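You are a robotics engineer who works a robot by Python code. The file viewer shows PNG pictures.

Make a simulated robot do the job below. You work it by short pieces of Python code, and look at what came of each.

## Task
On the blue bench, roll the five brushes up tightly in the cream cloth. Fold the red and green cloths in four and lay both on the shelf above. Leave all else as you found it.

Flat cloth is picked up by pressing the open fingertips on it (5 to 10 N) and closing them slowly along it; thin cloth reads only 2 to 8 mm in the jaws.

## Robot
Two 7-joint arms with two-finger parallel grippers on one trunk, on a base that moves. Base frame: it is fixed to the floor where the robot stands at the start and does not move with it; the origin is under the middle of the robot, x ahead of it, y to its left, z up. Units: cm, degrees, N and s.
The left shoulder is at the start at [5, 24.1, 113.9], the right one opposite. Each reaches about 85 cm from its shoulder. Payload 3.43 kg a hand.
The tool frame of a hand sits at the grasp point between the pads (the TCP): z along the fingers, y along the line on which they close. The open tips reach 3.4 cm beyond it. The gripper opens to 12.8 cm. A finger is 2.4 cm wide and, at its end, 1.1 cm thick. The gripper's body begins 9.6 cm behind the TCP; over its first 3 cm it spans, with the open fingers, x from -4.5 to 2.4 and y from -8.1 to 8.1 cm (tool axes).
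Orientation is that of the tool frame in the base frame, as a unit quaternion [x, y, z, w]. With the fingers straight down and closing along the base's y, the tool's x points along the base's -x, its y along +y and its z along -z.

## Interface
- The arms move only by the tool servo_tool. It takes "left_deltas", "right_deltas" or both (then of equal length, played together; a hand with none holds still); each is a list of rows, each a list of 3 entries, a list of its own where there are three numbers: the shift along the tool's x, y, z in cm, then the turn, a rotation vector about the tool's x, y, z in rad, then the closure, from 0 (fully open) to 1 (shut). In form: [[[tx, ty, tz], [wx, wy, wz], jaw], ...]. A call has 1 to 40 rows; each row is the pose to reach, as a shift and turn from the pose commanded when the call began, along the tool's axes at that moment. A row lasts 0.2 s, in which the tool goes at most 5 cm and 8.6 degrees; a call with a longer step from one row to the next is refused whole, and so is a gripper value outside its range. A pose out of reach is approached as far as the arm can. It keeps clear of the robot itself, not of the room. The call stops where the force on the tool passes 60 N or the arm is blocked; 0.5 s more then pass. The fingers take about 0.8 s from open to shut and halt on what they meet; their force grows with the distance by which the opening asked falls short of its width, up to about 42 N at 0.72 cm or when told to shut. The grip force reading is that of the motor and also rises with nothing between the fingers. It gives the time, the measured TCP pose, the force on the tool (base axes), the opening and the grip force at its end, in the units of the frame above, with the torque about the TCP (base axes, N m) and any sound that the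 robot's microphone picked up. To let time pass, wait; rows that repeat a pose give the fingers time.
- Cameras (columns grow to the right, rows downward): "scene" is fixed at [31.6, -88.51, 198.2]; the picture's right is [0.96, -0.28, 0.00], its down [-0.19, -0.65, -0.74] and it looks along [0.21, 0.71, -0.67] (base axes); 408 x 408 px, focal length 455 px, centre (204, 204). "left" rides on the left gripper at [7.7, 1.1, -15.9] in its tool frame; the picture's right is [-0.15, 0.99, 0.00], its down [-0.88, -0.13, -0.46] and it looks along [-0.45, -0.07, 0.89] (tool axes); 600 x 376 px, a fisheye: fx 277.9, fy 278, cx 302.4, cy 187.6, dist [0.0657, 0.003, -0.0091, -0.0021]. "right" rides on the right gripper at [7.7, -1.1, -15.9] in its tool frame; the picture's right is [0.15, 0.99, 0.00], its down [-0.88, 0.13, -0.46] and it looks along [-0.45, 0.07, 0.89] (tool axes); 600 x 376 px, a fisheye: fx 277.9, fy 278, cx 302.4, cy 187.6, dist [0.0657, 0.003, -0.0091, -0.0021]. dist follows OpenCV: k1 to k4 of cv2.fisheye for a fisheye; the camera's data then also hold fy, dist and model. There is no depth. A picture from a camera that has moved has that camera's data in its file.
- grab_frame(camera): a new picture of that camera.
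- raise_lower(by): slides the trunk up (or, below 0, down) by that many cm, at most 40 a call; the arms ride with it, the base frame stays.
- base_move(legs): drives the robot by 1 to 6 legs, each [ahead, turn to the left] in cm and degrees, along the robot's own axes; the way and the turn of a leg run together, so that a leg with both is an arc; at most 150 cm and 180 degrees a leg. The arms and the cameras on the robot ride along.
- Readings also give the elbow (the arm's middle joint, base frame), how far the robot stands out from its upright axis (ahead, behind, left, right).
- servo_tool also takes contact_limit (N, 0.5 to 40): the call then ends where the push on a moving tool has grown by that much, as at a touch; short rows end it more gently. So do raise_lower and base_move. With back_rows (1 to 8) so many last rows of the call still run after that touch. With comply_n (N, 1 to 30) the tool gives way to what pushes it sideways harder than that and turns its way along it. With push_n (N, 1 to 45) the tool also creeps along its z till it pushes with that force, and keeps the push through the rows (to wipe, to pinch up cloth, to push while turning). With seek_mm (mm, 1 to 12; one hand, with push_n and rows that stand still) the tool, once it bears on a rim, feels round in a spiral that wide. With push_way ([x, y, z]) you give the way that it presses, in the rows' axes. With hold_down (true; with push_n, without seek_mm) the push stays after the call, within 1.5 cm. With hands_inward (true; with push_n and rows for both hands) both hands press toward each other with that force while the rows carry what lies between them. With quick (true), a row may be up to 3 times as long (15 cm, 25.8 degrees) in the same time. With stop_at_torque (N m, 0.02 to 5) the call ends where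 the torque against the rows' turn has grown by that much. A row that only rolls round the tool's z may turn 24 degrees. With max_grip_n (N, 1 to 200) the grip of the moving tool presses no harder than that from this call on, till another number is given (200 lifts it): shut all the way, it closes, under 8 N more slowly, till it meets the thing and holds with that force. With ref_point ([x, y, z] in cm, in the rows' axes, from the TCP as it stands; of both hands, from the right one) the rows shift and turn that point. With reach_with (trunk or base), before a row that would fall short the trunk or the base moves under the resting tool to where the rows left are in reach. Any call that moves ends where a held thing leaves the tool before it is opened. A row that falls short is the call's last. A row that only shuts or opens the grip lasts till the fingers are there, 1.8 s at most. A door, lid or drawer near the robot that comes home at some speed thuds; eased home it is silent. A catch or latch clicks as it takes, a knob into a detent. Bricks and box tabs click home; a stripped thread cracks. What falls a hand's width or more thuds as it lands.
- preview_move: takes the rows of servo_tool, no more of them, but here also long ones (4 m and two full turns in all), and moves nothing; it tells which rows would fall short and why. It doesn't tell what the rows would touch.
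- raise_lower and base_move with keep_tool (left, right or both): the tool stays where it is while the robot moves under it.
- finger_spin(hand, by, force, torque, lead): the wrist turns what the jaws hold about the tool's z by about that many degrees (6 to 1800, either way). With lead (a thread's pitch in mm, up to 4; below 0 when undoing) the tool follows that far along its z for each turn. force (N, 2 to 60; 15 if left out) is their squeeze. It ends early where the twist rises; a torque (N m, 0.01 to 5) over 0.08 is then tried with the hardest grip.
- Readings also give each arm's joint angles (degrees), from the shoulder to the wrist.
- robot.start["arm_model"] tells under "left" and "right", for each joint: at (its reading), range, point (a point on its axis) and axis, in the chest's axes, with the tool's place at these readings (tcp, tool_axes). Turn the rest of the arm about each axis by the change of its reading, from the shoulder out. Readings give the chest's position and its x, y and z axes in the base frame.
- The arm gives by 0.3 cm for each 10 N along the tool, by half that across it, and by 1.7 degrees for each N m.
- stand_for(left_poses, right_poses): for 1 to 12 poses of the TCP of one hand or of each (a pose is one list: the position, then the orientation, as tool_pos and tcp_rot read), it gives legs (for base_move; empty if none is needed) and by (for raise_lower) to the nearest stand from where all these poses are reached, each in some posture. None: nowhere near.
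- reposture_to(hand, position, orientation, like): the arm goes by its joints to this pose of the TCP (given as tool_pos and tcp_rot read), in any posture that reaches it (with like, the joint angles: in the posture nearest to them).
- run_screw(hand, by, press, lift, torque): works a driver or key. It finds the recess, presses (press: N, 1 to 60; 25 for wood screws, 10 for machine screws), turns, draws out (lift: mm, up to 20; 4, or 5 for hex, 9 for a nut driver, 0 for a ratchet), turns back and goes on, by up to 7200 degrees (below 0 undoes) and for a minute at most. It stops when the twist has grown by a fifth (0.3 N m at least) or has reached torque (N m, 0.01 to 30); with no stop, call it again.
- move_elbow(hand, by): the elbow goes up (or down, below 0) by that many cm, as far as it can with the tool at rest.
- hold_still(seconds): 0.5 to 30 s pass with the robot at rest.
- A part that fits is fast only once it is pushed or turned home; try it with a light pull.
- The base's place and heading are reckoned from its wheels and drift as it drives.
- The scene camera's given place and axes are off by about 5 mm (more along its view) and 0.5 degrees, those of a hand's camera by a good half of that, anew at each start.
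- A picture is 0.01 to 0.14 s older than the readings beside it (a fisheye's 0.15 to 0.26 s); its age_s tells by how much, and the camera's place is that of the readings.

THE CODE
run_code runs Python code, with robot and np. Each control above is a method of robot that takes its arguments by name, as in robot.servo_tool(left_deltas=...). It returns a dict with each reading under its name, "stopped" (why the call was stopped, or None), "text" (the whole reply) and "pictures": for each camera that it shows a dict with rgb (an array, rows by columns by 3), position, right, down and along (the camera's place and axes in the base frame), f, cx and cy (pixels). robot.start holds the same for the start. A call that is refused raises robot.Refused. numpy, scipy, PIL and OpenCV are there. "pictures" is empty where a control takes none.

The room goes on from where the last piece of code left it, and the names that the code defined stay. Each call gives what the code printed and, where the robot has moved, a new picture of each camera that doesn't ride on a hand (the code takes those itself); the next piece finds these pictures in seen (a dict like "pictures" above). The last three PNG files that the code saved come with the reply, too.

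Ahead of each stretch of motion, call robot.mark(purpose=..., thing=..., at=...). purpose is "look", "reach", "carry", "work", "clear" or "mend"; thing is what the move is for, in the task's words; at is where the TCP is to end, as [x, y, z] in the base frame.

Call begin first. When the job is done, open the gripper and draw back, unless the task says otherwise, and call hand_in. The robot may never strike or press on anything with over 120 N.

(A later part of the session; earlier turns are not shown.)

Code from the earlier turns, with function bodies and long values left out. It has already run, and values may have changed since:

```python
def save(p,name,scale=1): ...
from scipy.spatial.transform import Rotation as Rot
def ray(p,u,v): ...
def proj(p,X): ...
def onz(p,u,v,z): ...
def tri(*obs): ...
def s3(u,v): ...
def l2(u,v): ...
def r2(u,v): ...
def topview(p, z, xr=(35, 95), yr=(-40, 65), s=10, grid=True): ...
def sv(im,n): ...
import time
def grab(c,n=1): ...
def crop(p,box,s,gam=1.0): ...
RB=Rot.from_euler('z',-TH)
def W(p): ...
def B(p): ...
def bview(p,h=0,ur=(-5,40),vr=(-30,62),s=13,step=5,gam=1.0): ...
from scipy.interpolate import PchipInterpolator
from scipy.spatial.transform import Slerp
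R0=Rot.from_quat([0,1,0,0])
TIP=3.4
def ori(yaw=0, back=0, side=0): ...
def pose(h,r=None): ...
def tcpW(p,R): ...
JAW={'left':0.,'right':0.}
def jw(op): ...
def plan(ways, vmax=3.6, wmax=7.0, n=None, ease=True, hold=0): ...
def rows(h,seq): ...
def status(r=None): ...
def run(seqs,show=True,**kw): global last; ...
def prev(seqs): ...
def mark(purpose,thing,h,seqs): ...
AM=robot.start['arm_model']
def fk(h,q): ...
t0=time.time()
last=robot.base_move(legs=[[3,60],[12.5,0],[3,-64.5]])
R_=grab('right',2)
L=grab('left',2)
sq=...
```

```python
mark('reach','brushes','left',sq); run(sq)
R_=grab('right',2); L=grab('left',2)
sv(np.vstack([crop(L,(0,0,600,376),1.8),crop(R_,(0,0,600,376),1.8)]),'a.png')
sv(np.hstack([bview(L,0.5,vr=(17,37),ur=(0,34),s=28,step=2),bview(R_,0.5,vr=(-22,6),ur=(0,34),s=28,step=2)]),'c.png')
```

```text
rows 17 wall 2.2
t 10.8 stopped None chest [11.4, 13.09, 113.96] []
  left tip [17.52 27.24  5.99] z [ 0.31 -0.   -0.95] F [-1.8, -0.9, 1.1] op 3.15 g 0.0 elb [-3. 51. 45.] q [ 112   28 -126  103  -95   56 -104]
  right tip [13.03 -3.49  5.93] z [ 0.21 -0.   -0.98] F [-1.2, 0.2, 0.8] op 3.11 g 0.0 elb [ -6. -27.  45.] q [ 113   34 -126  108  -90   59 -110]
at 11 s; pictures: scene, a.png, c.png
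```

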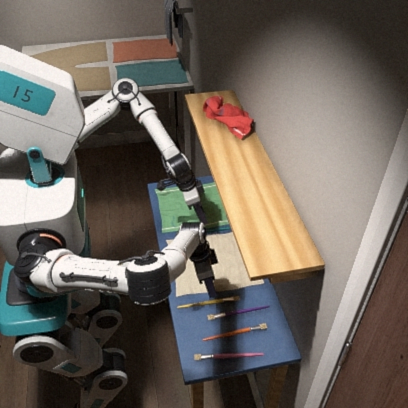

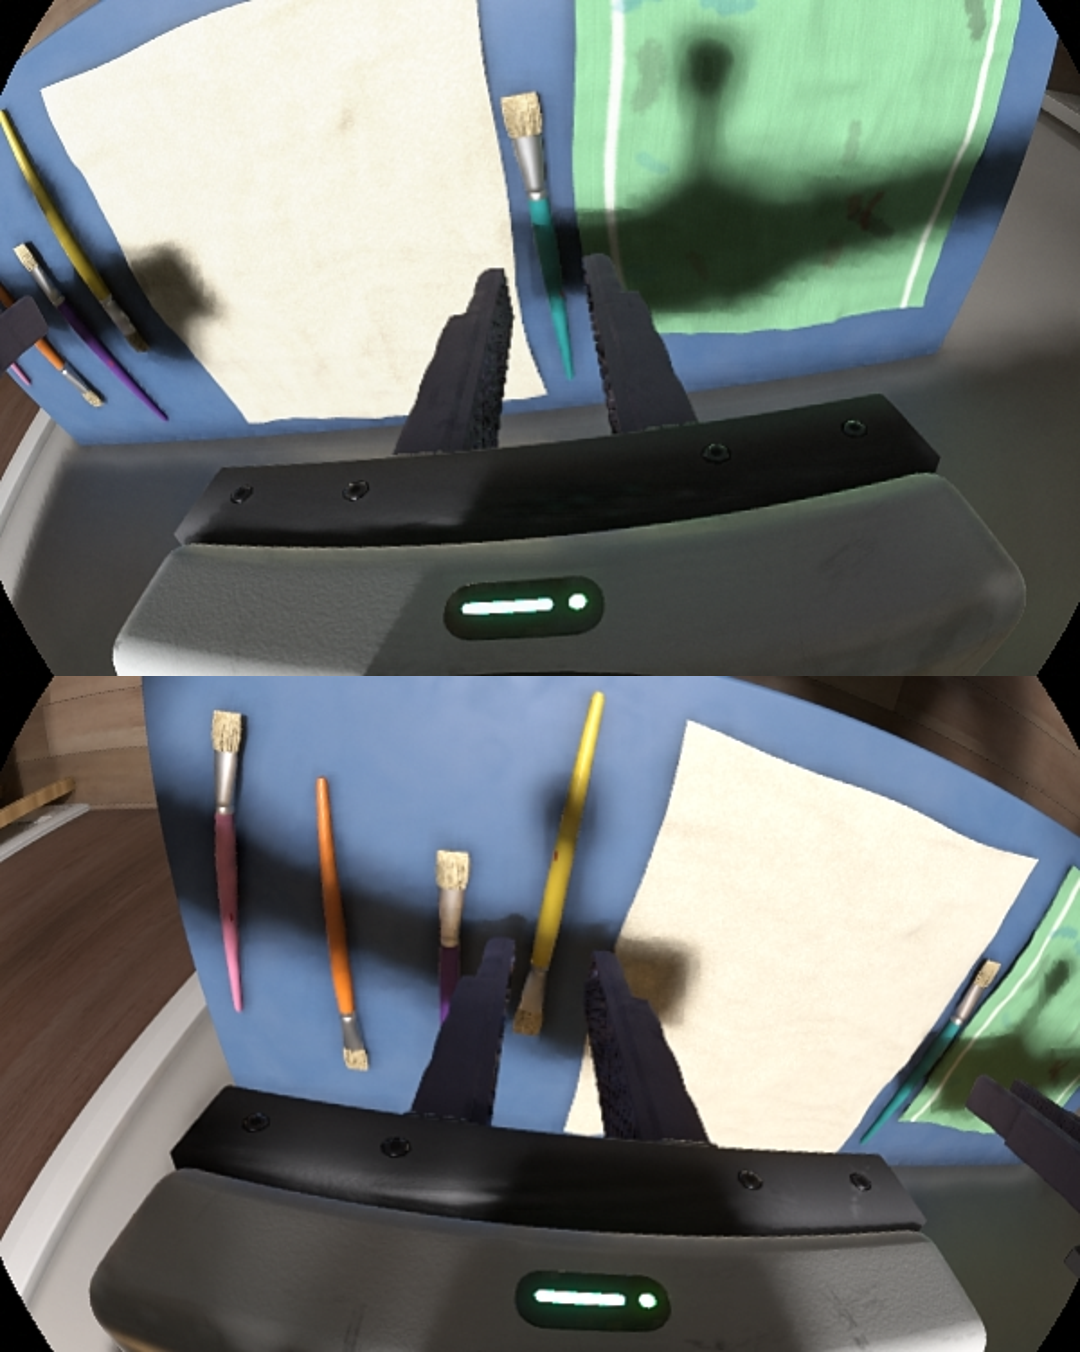

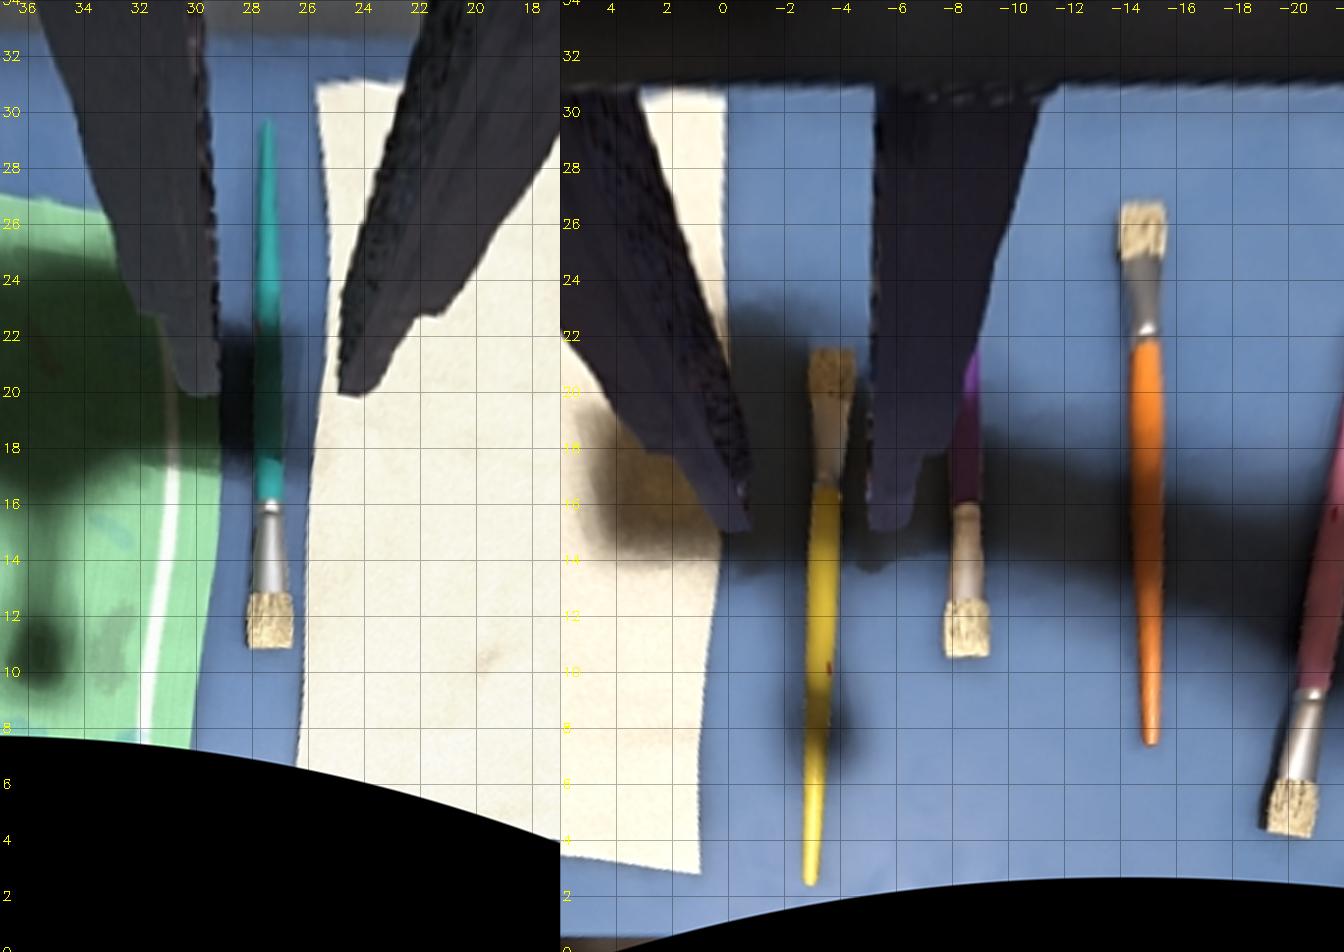

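```python
def line(h,p,R,j,n):
    p0,Q=pose(h); sl=Slerp([0,1],Rot.concatenate([Q,R]))
    return [(p0+(np.array(p,float)-p0)*t,sl(t),JAW[h]+(j-JAW[h])*t) for t in np.arange(1,n+1)/n]
sq=plan({'left':[((18.7,27.4,2.5),ori(0,15),jw(2.3))],'right':[((13.2,-3.35,1.2),ori(-2.4,12),jw(2.8))]})
mark('reach','brushes','right',sq); run(sq,show=False)
sq={'right':line('right',(13.2,-3.35,-1.8),ori(-2.4,12),jw(2.8),15)}
r=run(sq,contact_limit=5); print(r['text'])
```

```text
rows 15 wall 1.6
t 15.0 stopped stopped in row 13 (right hand): the force on the tool changed by as much as was asked; the commanded pose now lies on the row's line, as far along as the tool got chest [11.39, 13.09, 113.94] []
  left tip [18.68 27.39  2.51] z [ 0.26  0.   -0.97] F [-0.4, -0.3, 0.2] op 2.42 g 0.0 elb [-2. 50. 43.] q [ 107   26 -127   96  -93   54 -108]
  right tip [13.17 -3.31 -0.69] z [ 0.21 -0.01 -0.98] F [1.2, 0.3, 0.1] op 2.8 g 0.0 elb [ -5. -27.  40.] q [ 102   34 -124  105 -101   57 -104]
t: 15.0
left_tool_pos: [65.49, 22.3, 83.79]
left_tcp_rot: [0.038, 0.99, -0.003, 0.132]
left_wrist_force: [-0.4, -0.3, 0.2]
left_torque: [0.03, -0.27, -0.04]
left_opening: 2.42
left_grip_force: 0.0
left_joint angles: [106.8, 25.9, -126.8, 96.4, -92.9, 54.5, -108.1]
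left_elbow: [47.3, 46.1, 121.1]
right_tool_pos: [57.77, -7.85, 80.63]
right_tcp_rot: [0.057, 0.993, -0.005, 0.106]
right_wrist_force: [1.2, 0.3, 0.1]
right_torque: [-0.17, 0.07, 0.2]
right_opening: 2.8
right_grip_force: 0.0
right_joint angles: [101.6, 33.8, -124.3, 105.2, -100.8, 57.0, -104.0]
right_elbow: [38.9, -29.7, 118.2]
right joints allow a turn about the tool's z of: [280.0, -70.0]
trunk travel left (down, up): [-31.1, 9.0]
robot x, y, heading: [11.42, 12.55, -5.3]
stands out: [55.0, 28.0, 43.0, 47.0]
chest position: [11.39, 13.09, 113.94]
chest axes: [[0.9956, -0.0933, 0.0001], [0.0933, 0.9956, 0.0], [-0.0001, 0.0, 1.0]]
stopped in row 13 (right hand): the force on the tool changed by as much as was asked; the commanded pose now lies on the row's line, as far along as the tool got
at 15 s; pictures: scene
```

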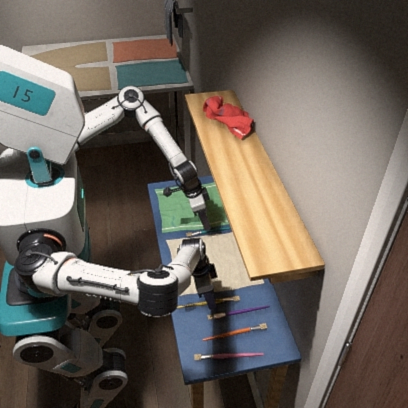

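```python
ZB=77.05; OB=RB.apply([45.75,0,0])+[0,0,ZB]
R2=grab('right',2); L2=grab('left',2)
sv(np.hstack([bview(L,0.5,vr=(17,37),ur=(0,34),s=28,step=2),bview(R_,0.5,vr=(-24,4),ur=(0,34),s=28,step=2)]),'c.png')
sv(np.vstack([crop(L2,(0,0,600,376),1.8),crop(R2,(0,0,600,376),1.8)]),'a.png')
sv(bview(R_,0.1,vr=(-2,30),ur=(-2,34),s=25,step=2),'b.png')
```

```text
at 15 s; pictures: c.png, a.png, b.png
```

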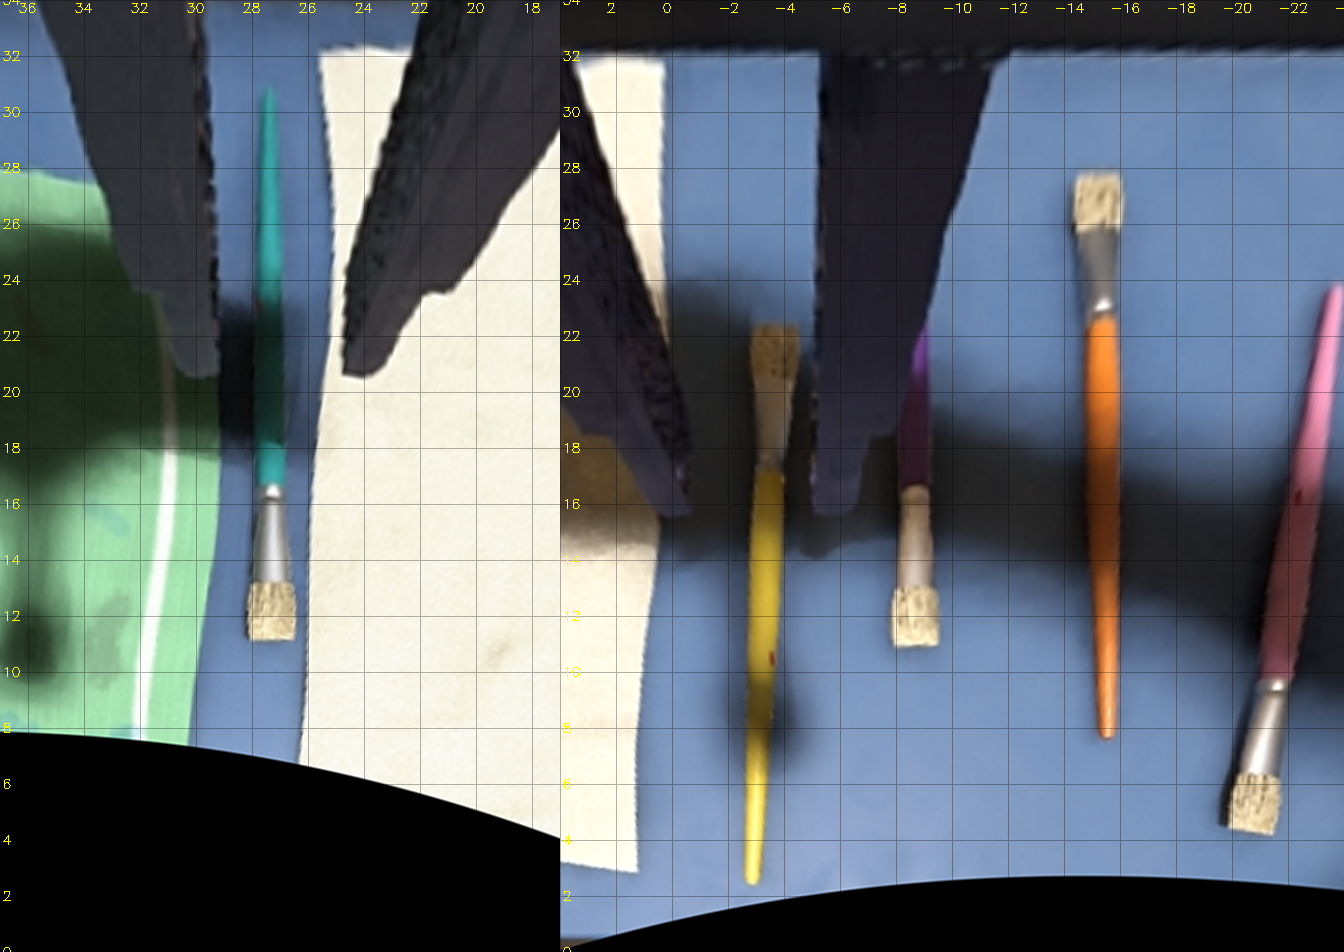

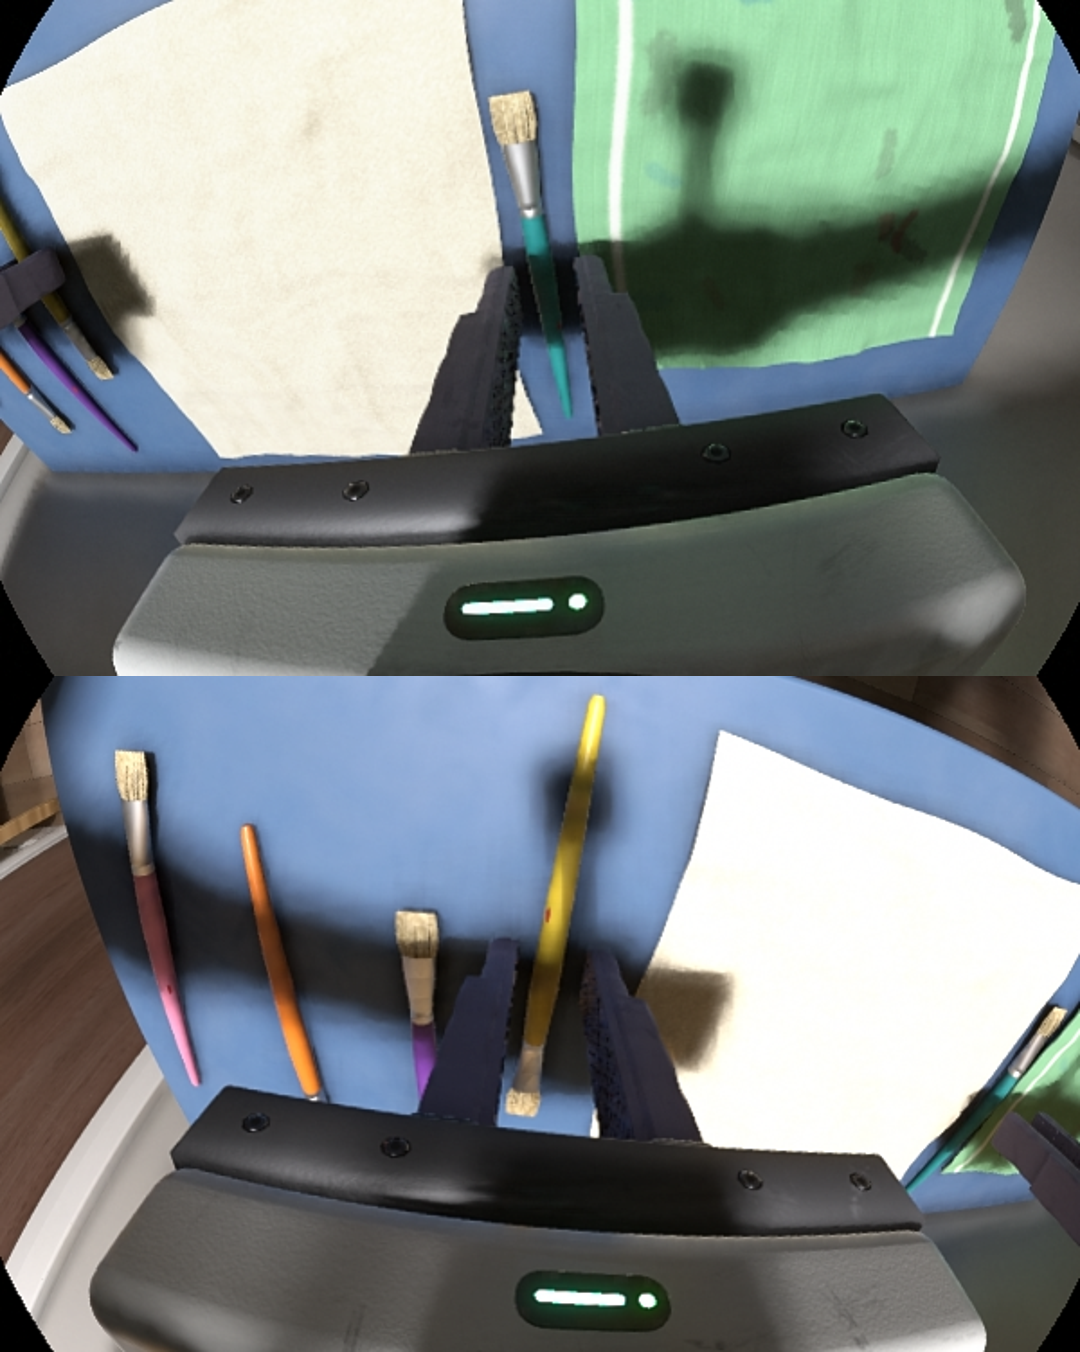

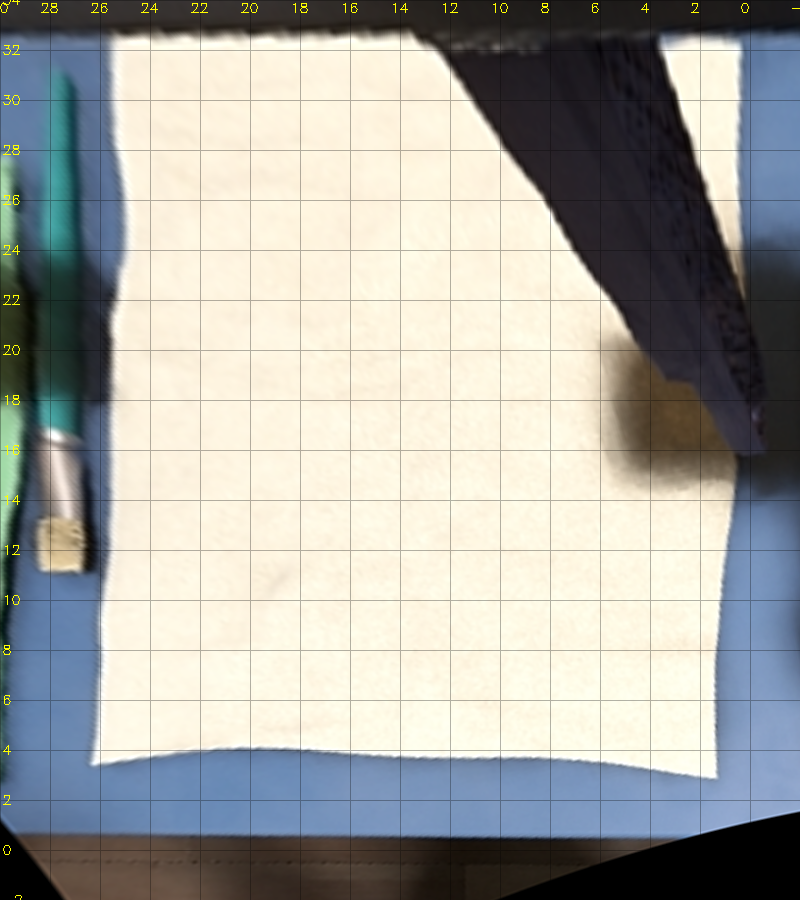

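```python
sq=plan({'left':[((19.8,27.37,0.48),ori(0,15),jw(1.9))],'right':[((13.17,-3.31,0.38),ori(-2.4,12),jw(2.0))]},vmax=1.2)
mark('reach','brushes','left',sq)
for h in sq: sq[h]+= [(sq[h][-1][0],sq[h][-1][1],1.0)]*2
run(sq,max_grip_n=22)
RP={'left':ori(0,15),'right':ori(-2.4,12)}
Zr=lambda a: Rot.from_euler('z',a,degrees=True)
RL=Zr(-91.8)*RP['left']; RR=Zr(90.6)*RP['right']
sq=plan({'left':[((19.3,27.2,3),RP['left'],1),((14.6,17,3.5),Zr(-80)*RP['left'],1),((14.4,14.6,0.7),RL,1)]}); prev(sq)
sq=plan({'right':[((13.17,-3.3,3),RP['right'],1),((13.2,11,3.5),Zr(80)*RP['right'],1),((13.2,14,1.5),RR,1)]}); prev(sq)
```

```text
rows 7 wall 6.2
t 17.6 stopped None chest [11.4, 13.09, 114.01] []
  left tip [19.79 27.39  0.53] z [ 0.26  0.   -0.97] F [0.7, -1.8, 1.2] op 0.98 g 21.5 elb [-1. 50. 41.] q [ 100   26 -124   92  -96   55 -110]
  right tip [13.17 -3.34  0.35] z [ 0.2   0.   -0.98] F [1.4, 0.4, -0.5] op 0.98 g 21.1 elb [ -5. -27.  41.] q [ 102   34 -124  105 -100   57 -104]
left hand would fall short: row 11, 12, 13, 14, 15, 16 (row 11: joint 7 at its end (1 is at the shoulder); short by 1.1 cm and 7.0 degrees; another posture of the arm reaches the last pose; with reach_with the robot looks for a place from which the rows are in reach)
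right hand would fall short: row 11, 12, 13, 14, 15, 16 (row 11: joint 7 at its end (1 is at the shoulder); short by 0.5 cm and 2.0 degrees; another posture of the arm reaches the last pose; with reach_with the robot looks for a place from which the rows are in reach)
at 18 s; pictures: scene
```

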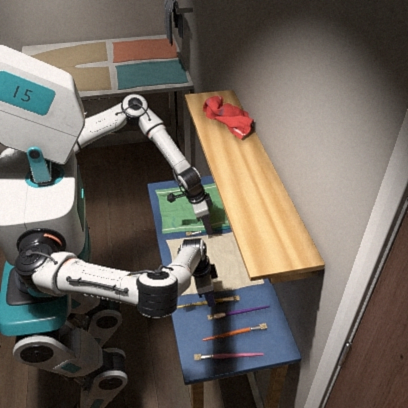

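```python
RR=Zr(-89.4)*RP['right']
sq=plan({'left':[((19.3,27.6,3),RP['left'],1),((15,41,6),RP['left'],1),((14,43,6.5),RP['left'],1)],
         'right':[((13.17,-3.3,3),RP['right'],1),((14.4,11.8,3),Zr(-84)*RP['right'],1),((14.4,12.65,0.7),RR,1)]},hold=1)
r=robot.preview_move(**{h+'_deltas':rows(h,s) for h,s in sq.items()}); print(r['text'])
if 'every row' in r['text']:
    mark('carry','brushes','right',sq); run(sq)
    R_=grab('right',2); L=grab('left',2)
    sv(np.vstack([crop(L,(0,0,600,376),1.8),crop(R_,(0,0,600,376),1.8)]),'a.png')
    sv(np.hstack([bview(L,0.8,vr=(-2,30),ur=(0,24),s=21,step=2),bview(R_,0.8,vr=(-2,30),ur=(0,24),s=21,step=2)]),'c.png')
```

```text
every row is in reach
rows 17 wall 6.0
t 21.4 stopped None chest [11.4, 13.09, 113.88] []
  left tip [14.04 43.04  6.38] z [ 0.26 -0.   -0.97] F [-0.1, -0.8, 0.0] op 0.98 g 20.6 elb [-13.  63.  42.] q [ 111   59 -125  112  -98   62 -126]
  right tip [14.41 12.63  0.69] z [ 0.01 -0.2  -0.98] F [-0.2, 0.0, 2.0] op 0.98 g 21.7 elb [-0. -6. 37.] q [  93   -5 -115   63  -81   80  -23]
at 21 s; pictures: scene, a.png, c.png
```

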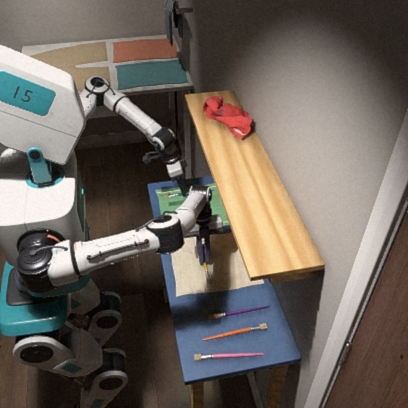

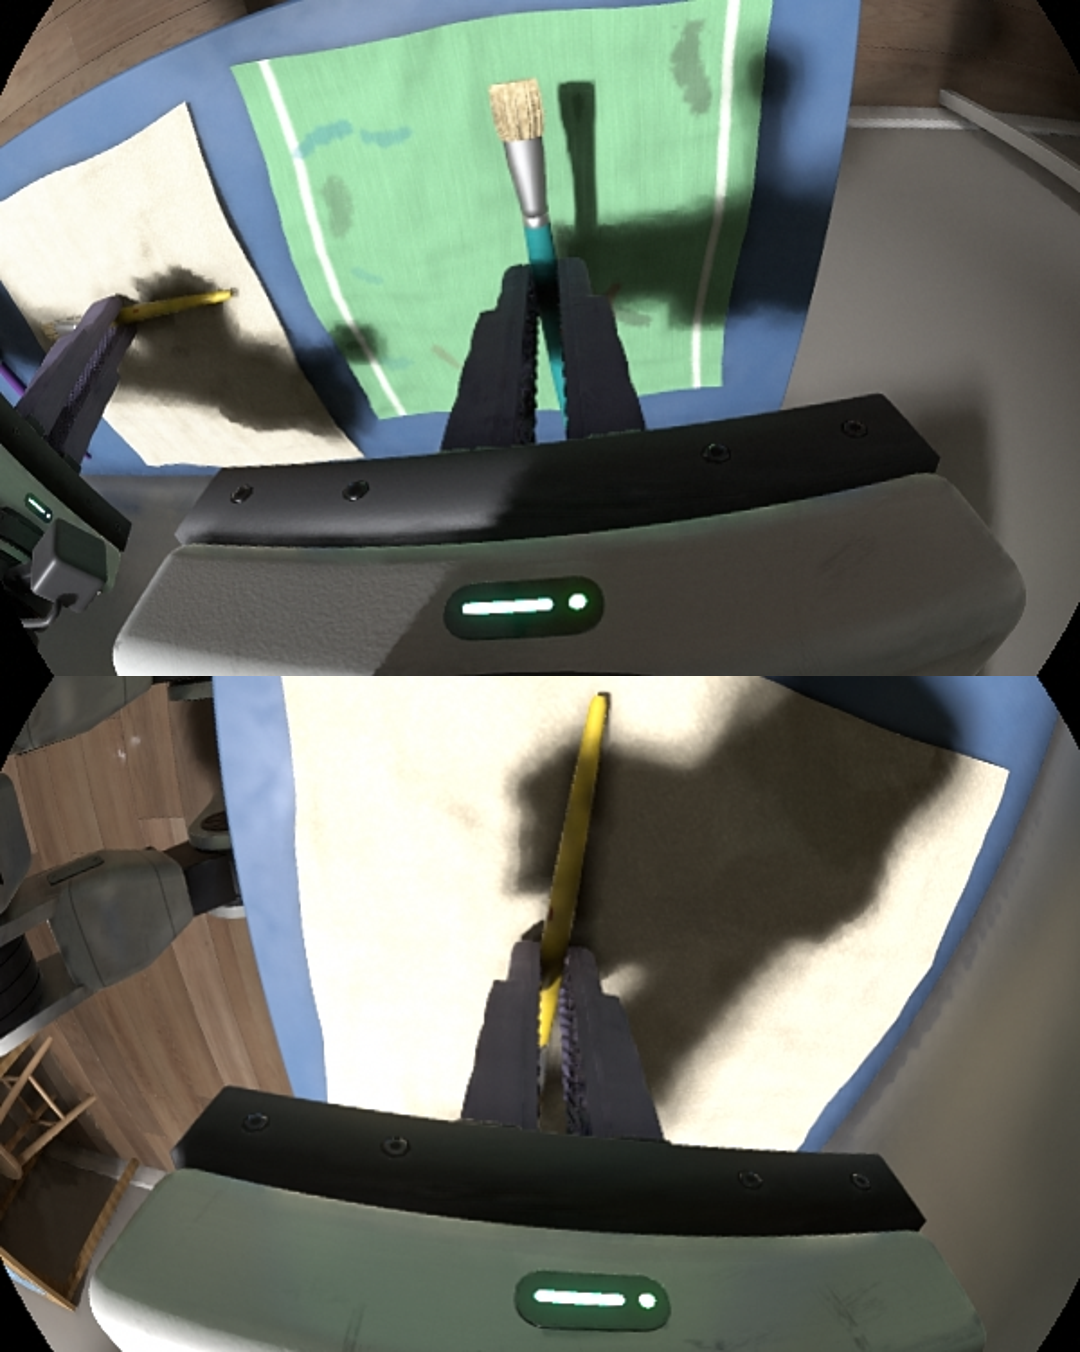

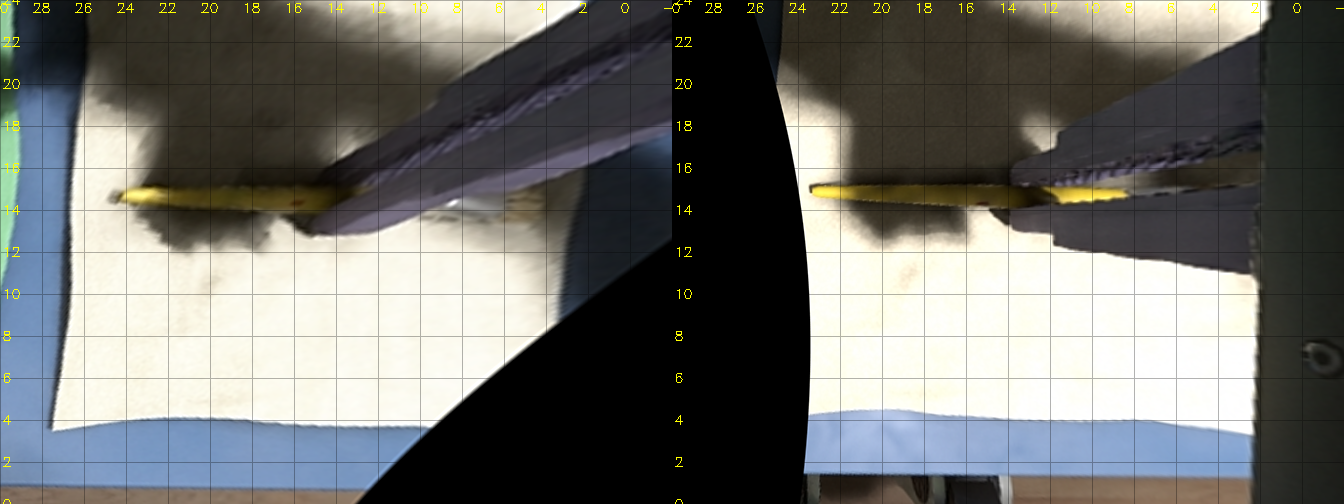

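```python
def release(h,op,n=2):
    p,R=pose(h); return [(p,R,jw(op))]*n
def cat(*sqs):
    return {h:sum([s[h] for s in sqs],[]) for h in sqs[0]}
def views(z=0.8,vr=(-2,30),ur=(0,24),s=21,raw=True):
    global L,R_
    R_=grab('right',2); L=grab('left',2)
    if raw: sv(np.vstack([crop(L,(0,0,600,376),1.8),crop(R_,(0,0,600,376),1.8)]),'a.png')
    sv(np.hstack([bview(L,z,vr=vr,ur=ur,s=s,step=2),bview(R_,z,vr=vr,ur=ur,s=s,step=2)]),'c.png')
p,R=pose('right')
robot.mark(purpose='clear',thing='brushes',at=list(tcpW(p,R).round(1)))
run({'right':release('right',2.0,1)},show=False)
RP['right']=ori(-0.3,12)
sq=plan({'right':[(p+[0,0,2.8],R,jw(2.2)),((19.6,-7.8,3.5),Zr(-6)*RP['right'],jw(2.8)),((20,-8.75,0.38),RP['right'],jw(2.8))]})
mark('reach','brushes','right',sq); run(sq)
views(0.7,vr=(-18,30),ur=(0,32),s=14)
```

```text
rows 16 wall 4.2
t 25.8 stopped None chest [11.4, 13.09, 113.91] []
  left tip [14.04 43.03  6.38] z [ 0.26 -0.   -0.97] F [-0.8, -0.3, 0.4] op 0.98 g 20.6 elb [-13.  63.  42.] q [ 111   59 -125  111  -98   62 -126]
  right tip [19.99 -8.74  0.35] z [ 0.21  0.   -0.98] F [0.2, 0.3, 0.5] op 2.87 g 0.1 elb [ -5. -28.  39.] q [  98   37 -120   89  -93   57 -126]
at 26 s; pictures: scene, a.png, c.png
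```

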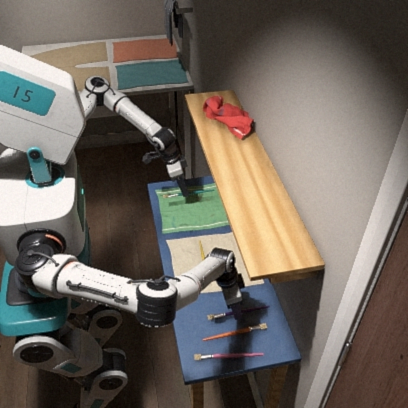

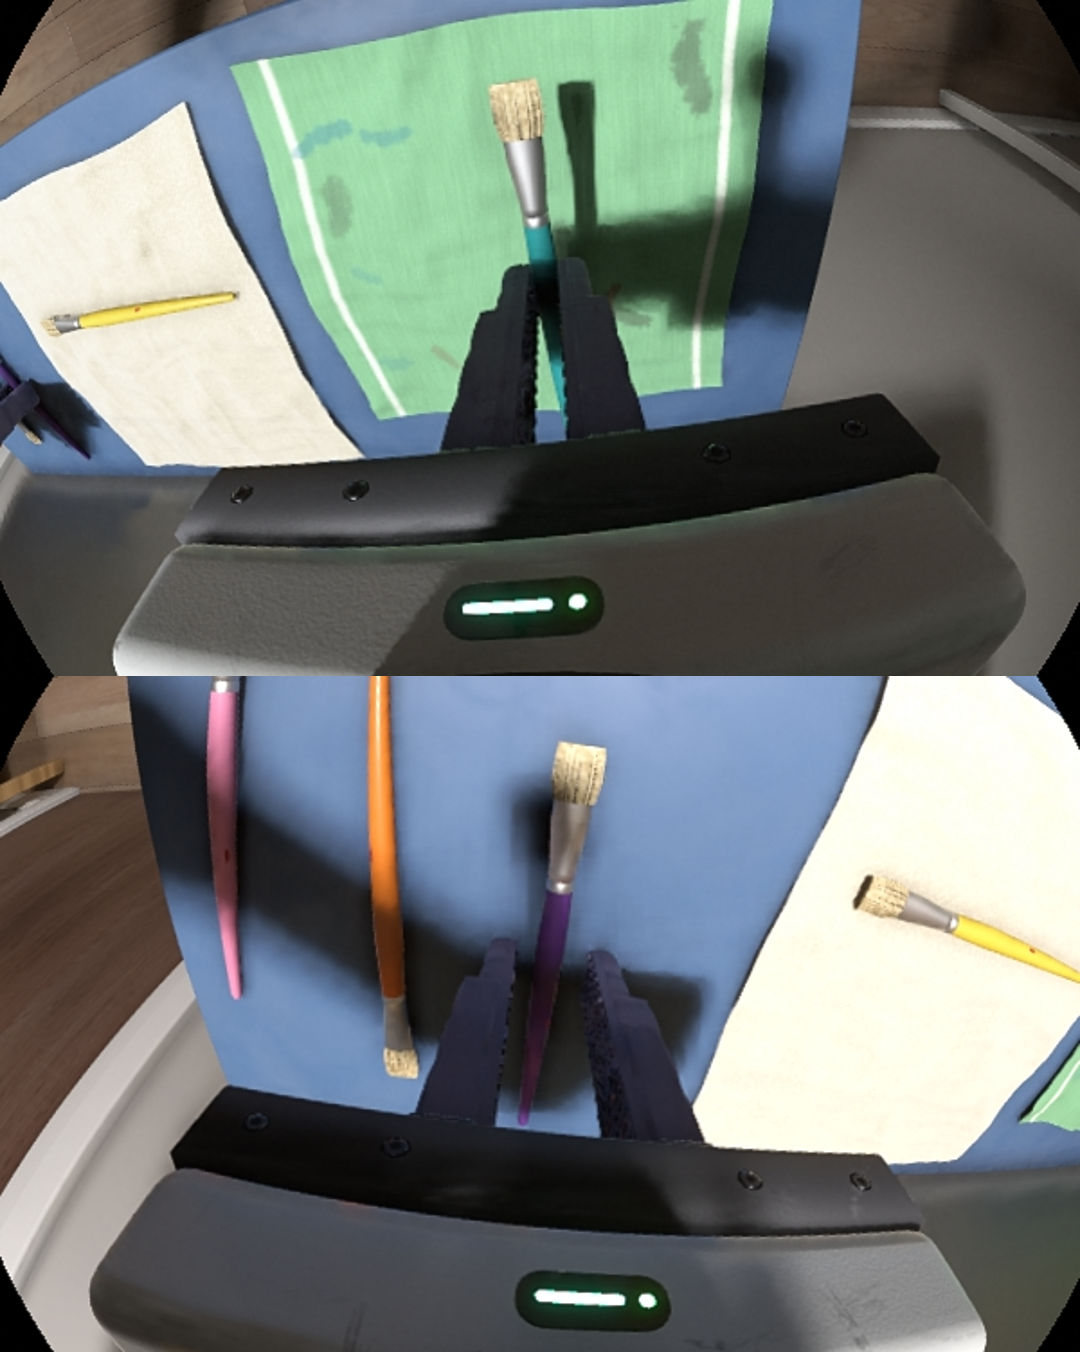

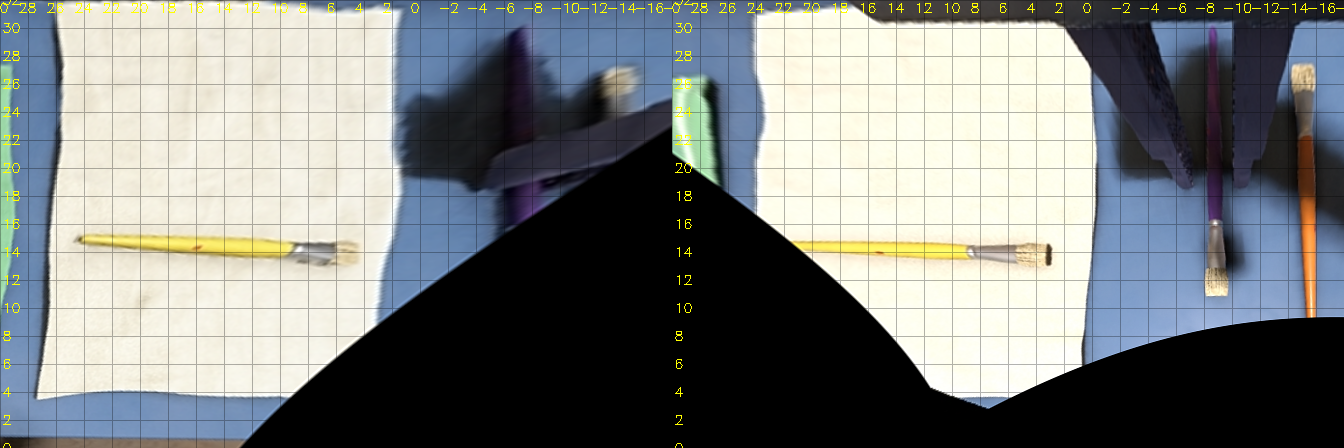

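```python
def carry_brush(h,delta,tgt,via_h=3.2):
    p,R=pose(h)
    run({h:[(p,R,1.0)]},show=False,max_grip_n=22); print('opening',last[h+'_opening'])
    assert 0.6<last[h+'_opening']<1.4
    Rt=Zr(delta)*RP[h]; tgt=np.array(tgt,float)
    mid=p+(tgt-p)*0.93; mid[2]=max(via_h,tgt[2]+1.2)
    sq=plan({h:[(p+[-0.3,0,via_h-0.3],RP[h],1),(mid,Zr(delta*0.94)*RP[h],1),(tgt,Rt,1)]},hold=1)
    mark('carry','brushes',h,sq); run(sq)
def next_brush(h,p2,R2):
    p,R=pose(h)
    robot.mark(purpose='clear',thing='brushes',at=list(tcpW(p,R).round(1)))
    run({h:release(h,1.9,1)},show=False)
    RP[h]=R2; p2=np.array(p2,float); mid=p+(p2-p)*0.94; mid[2]=3.5
    sq=plan({h:[(p+[0,0,2.2],R,jw(2.2)),(mid,Zr(-6)*R2,jw(2.8)),(p2,R2,jw(2.8))]})
    mark('reach','brushes',h,sq); run(sq)
carry_brush('right',-91.9,(13.15,14.2,1.75))
next_brush('right',(18.7,-15.35,0.38),ori(0.9,12))
views(0.7,vr=(-24,30),ur=(0,32),s=13)
```

```text
opening 1.01
rows 17 wall 3.9
t 30.7 stopped None chest [11.4, 13.08, 113.92] []
  left tip [14.04 43.01  6.37] z [ 0.26 -0.   -0.97] F [-0.6, -0.4, 0.3] op 0.98 g 20.9 elb [-13.  63.  42.] q [ 111   59 -125  111  -98   62 -126]
  right tip [13.21 14.25  1.72] z [-0.01 -0.21 -0.98] F [0.0, -0.4, 1.5] op 0.98 g 20.6 elb [-0. -5. 38.] q [  93   -7 -114   62  -80   82  -21]
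rows 17 wall 4.6
t 35.4 stopped None chest [11.4, 13.09, 113.97] []
  left tip [14.04 43.03  6.37] z [ 0.26 -0.   -0.97] F [-0.3, -0.3, 0.4] op 0.98 g 20.5 elb [-13.  63.  42.] q [ 111   59 -125  111  -99   61 -125]
  right tip [ 18.62 -15.33   0.33] z [ 0.21  0.01 -0.98] F [-0.2, -0.1, -0.2] op 2.8 g 0.1 elb [ -9. -32.  39.] q [  99   47 -121   92  -94   56 -135]
at 35 s; pictures: scene, a.png, c.png
```

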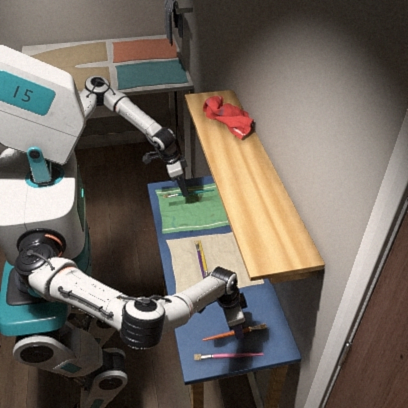

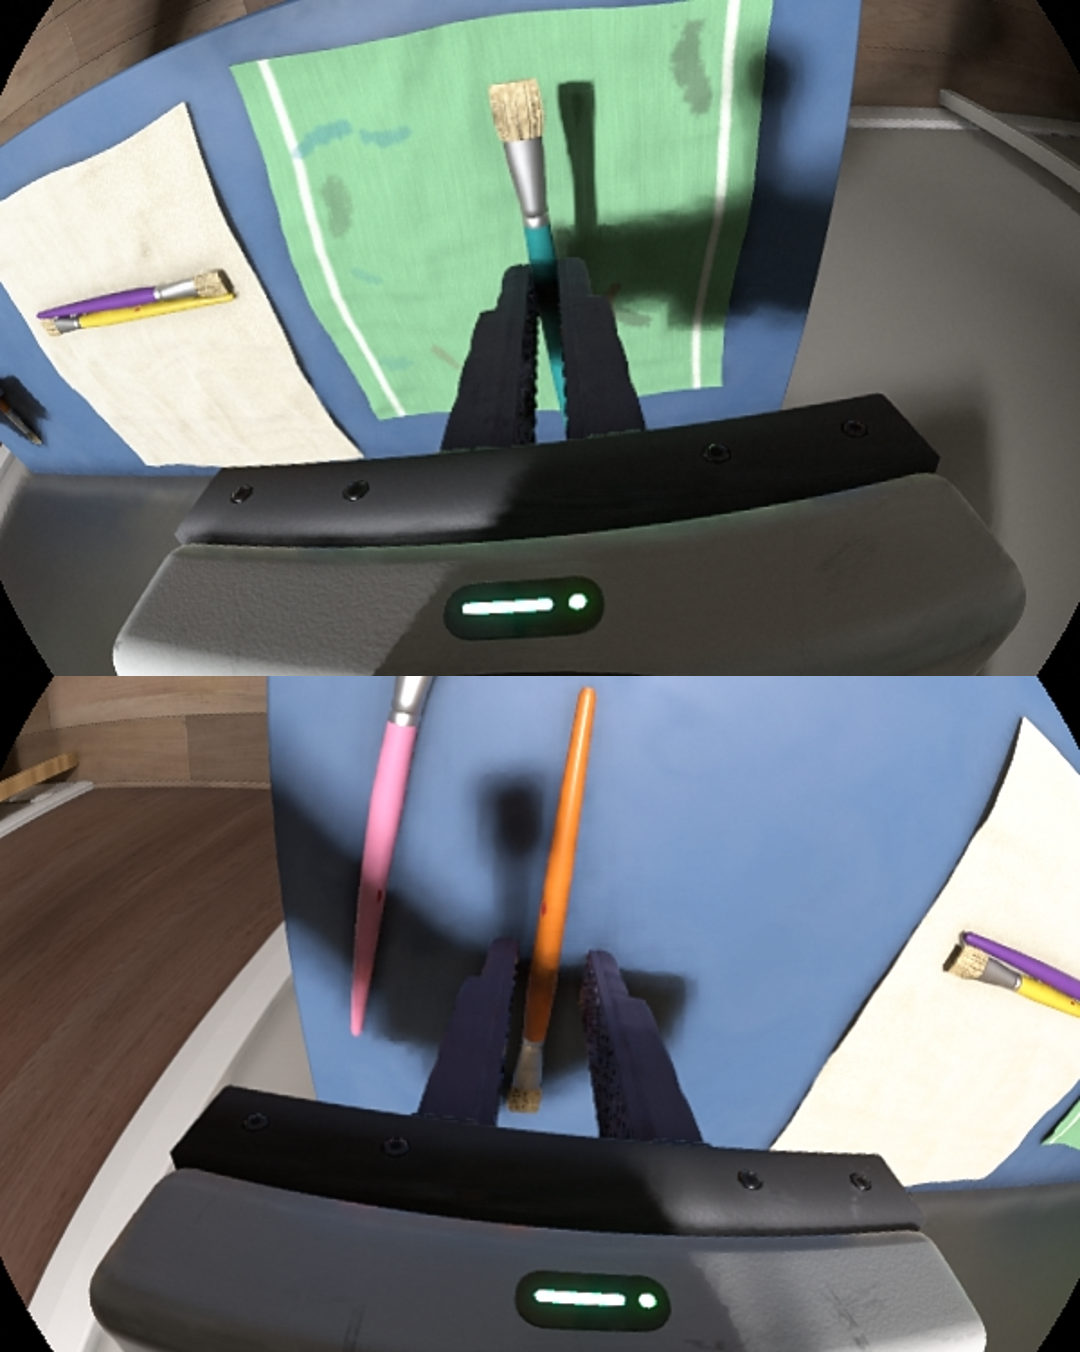

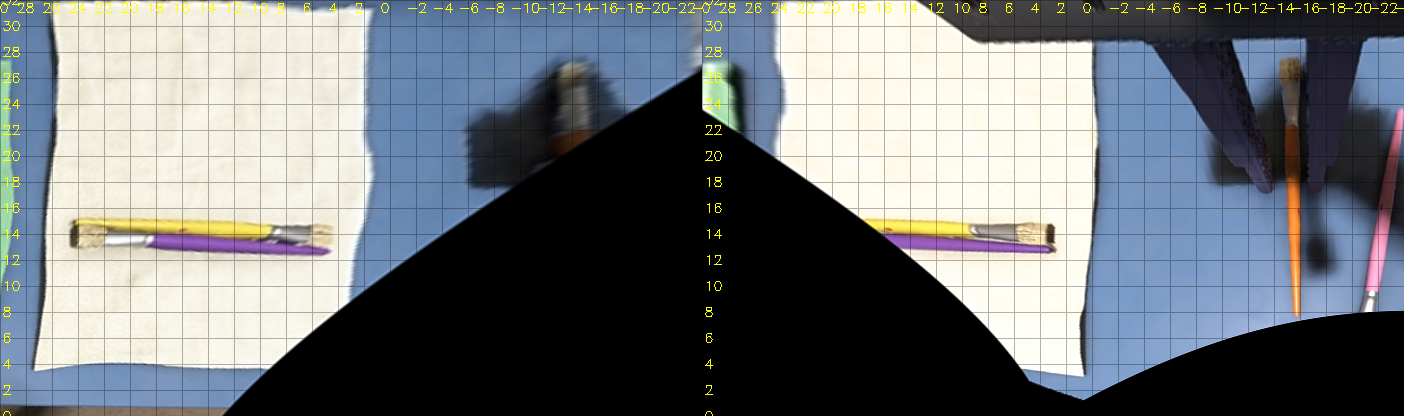

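```python
carry_brush('right',-93.1,(11.95,12.4,1.75))
next_brush('right',(13.15,-22.05,0.38),Zr(-8.8)*ori(0,12))
views(0.7,vr=(-26,30),ur=(0,32),s=13)
sv(bview(L,0.8,vr=(0,28),ur=(8,20),s=45,step=1),'b.png')
```

```text
opening 0.98
rows 18 wall 4.3
t 40.9 stopped None chest [11.4, 13.09, 113.81] []
  left tip [14.04 43.02  6.37] z [ 0.26 -0.   -0.97] F [-0.4, -0.5, 0.6] op 0.98 g 21.3 elb [-13.  63.  42.] q [ 111   59 -125  111  -98   62 -126]
  right tip [11.91 12.41  1.7 ] z [-0.01 -0.21 -0.98] F [-0.3, -1.6, 0.6] op 0.98 g 22.5 elb [ 0. -7. 38.] q [  94   -3 -114   70  -81   81  -18]
rows 15 wall 5.3
t 44.9 stopped None chest [11.41, 13.09, 113.84] []
  left tip [14.05 43.03  6.37] z [ 0.26 -0.   -0.97] F [-0.6, -0.6, -0.3] op 0.98 g 20.6 elb [-13.  63.  42.] q [ 111   59 -125  111  -98   62 -126]
  right tip [ 13.29 -22.07   0.36] z [ 0.2  -0.03 -0.98] F [-0.2, 1.3, -0.8] op 2.76 g 0.1 elb [-15. -37.  39.] q [ 102   61 -124  102 -100   58 -128]
at 45 s; pictures: scene, a.png, c.png, b.png
```

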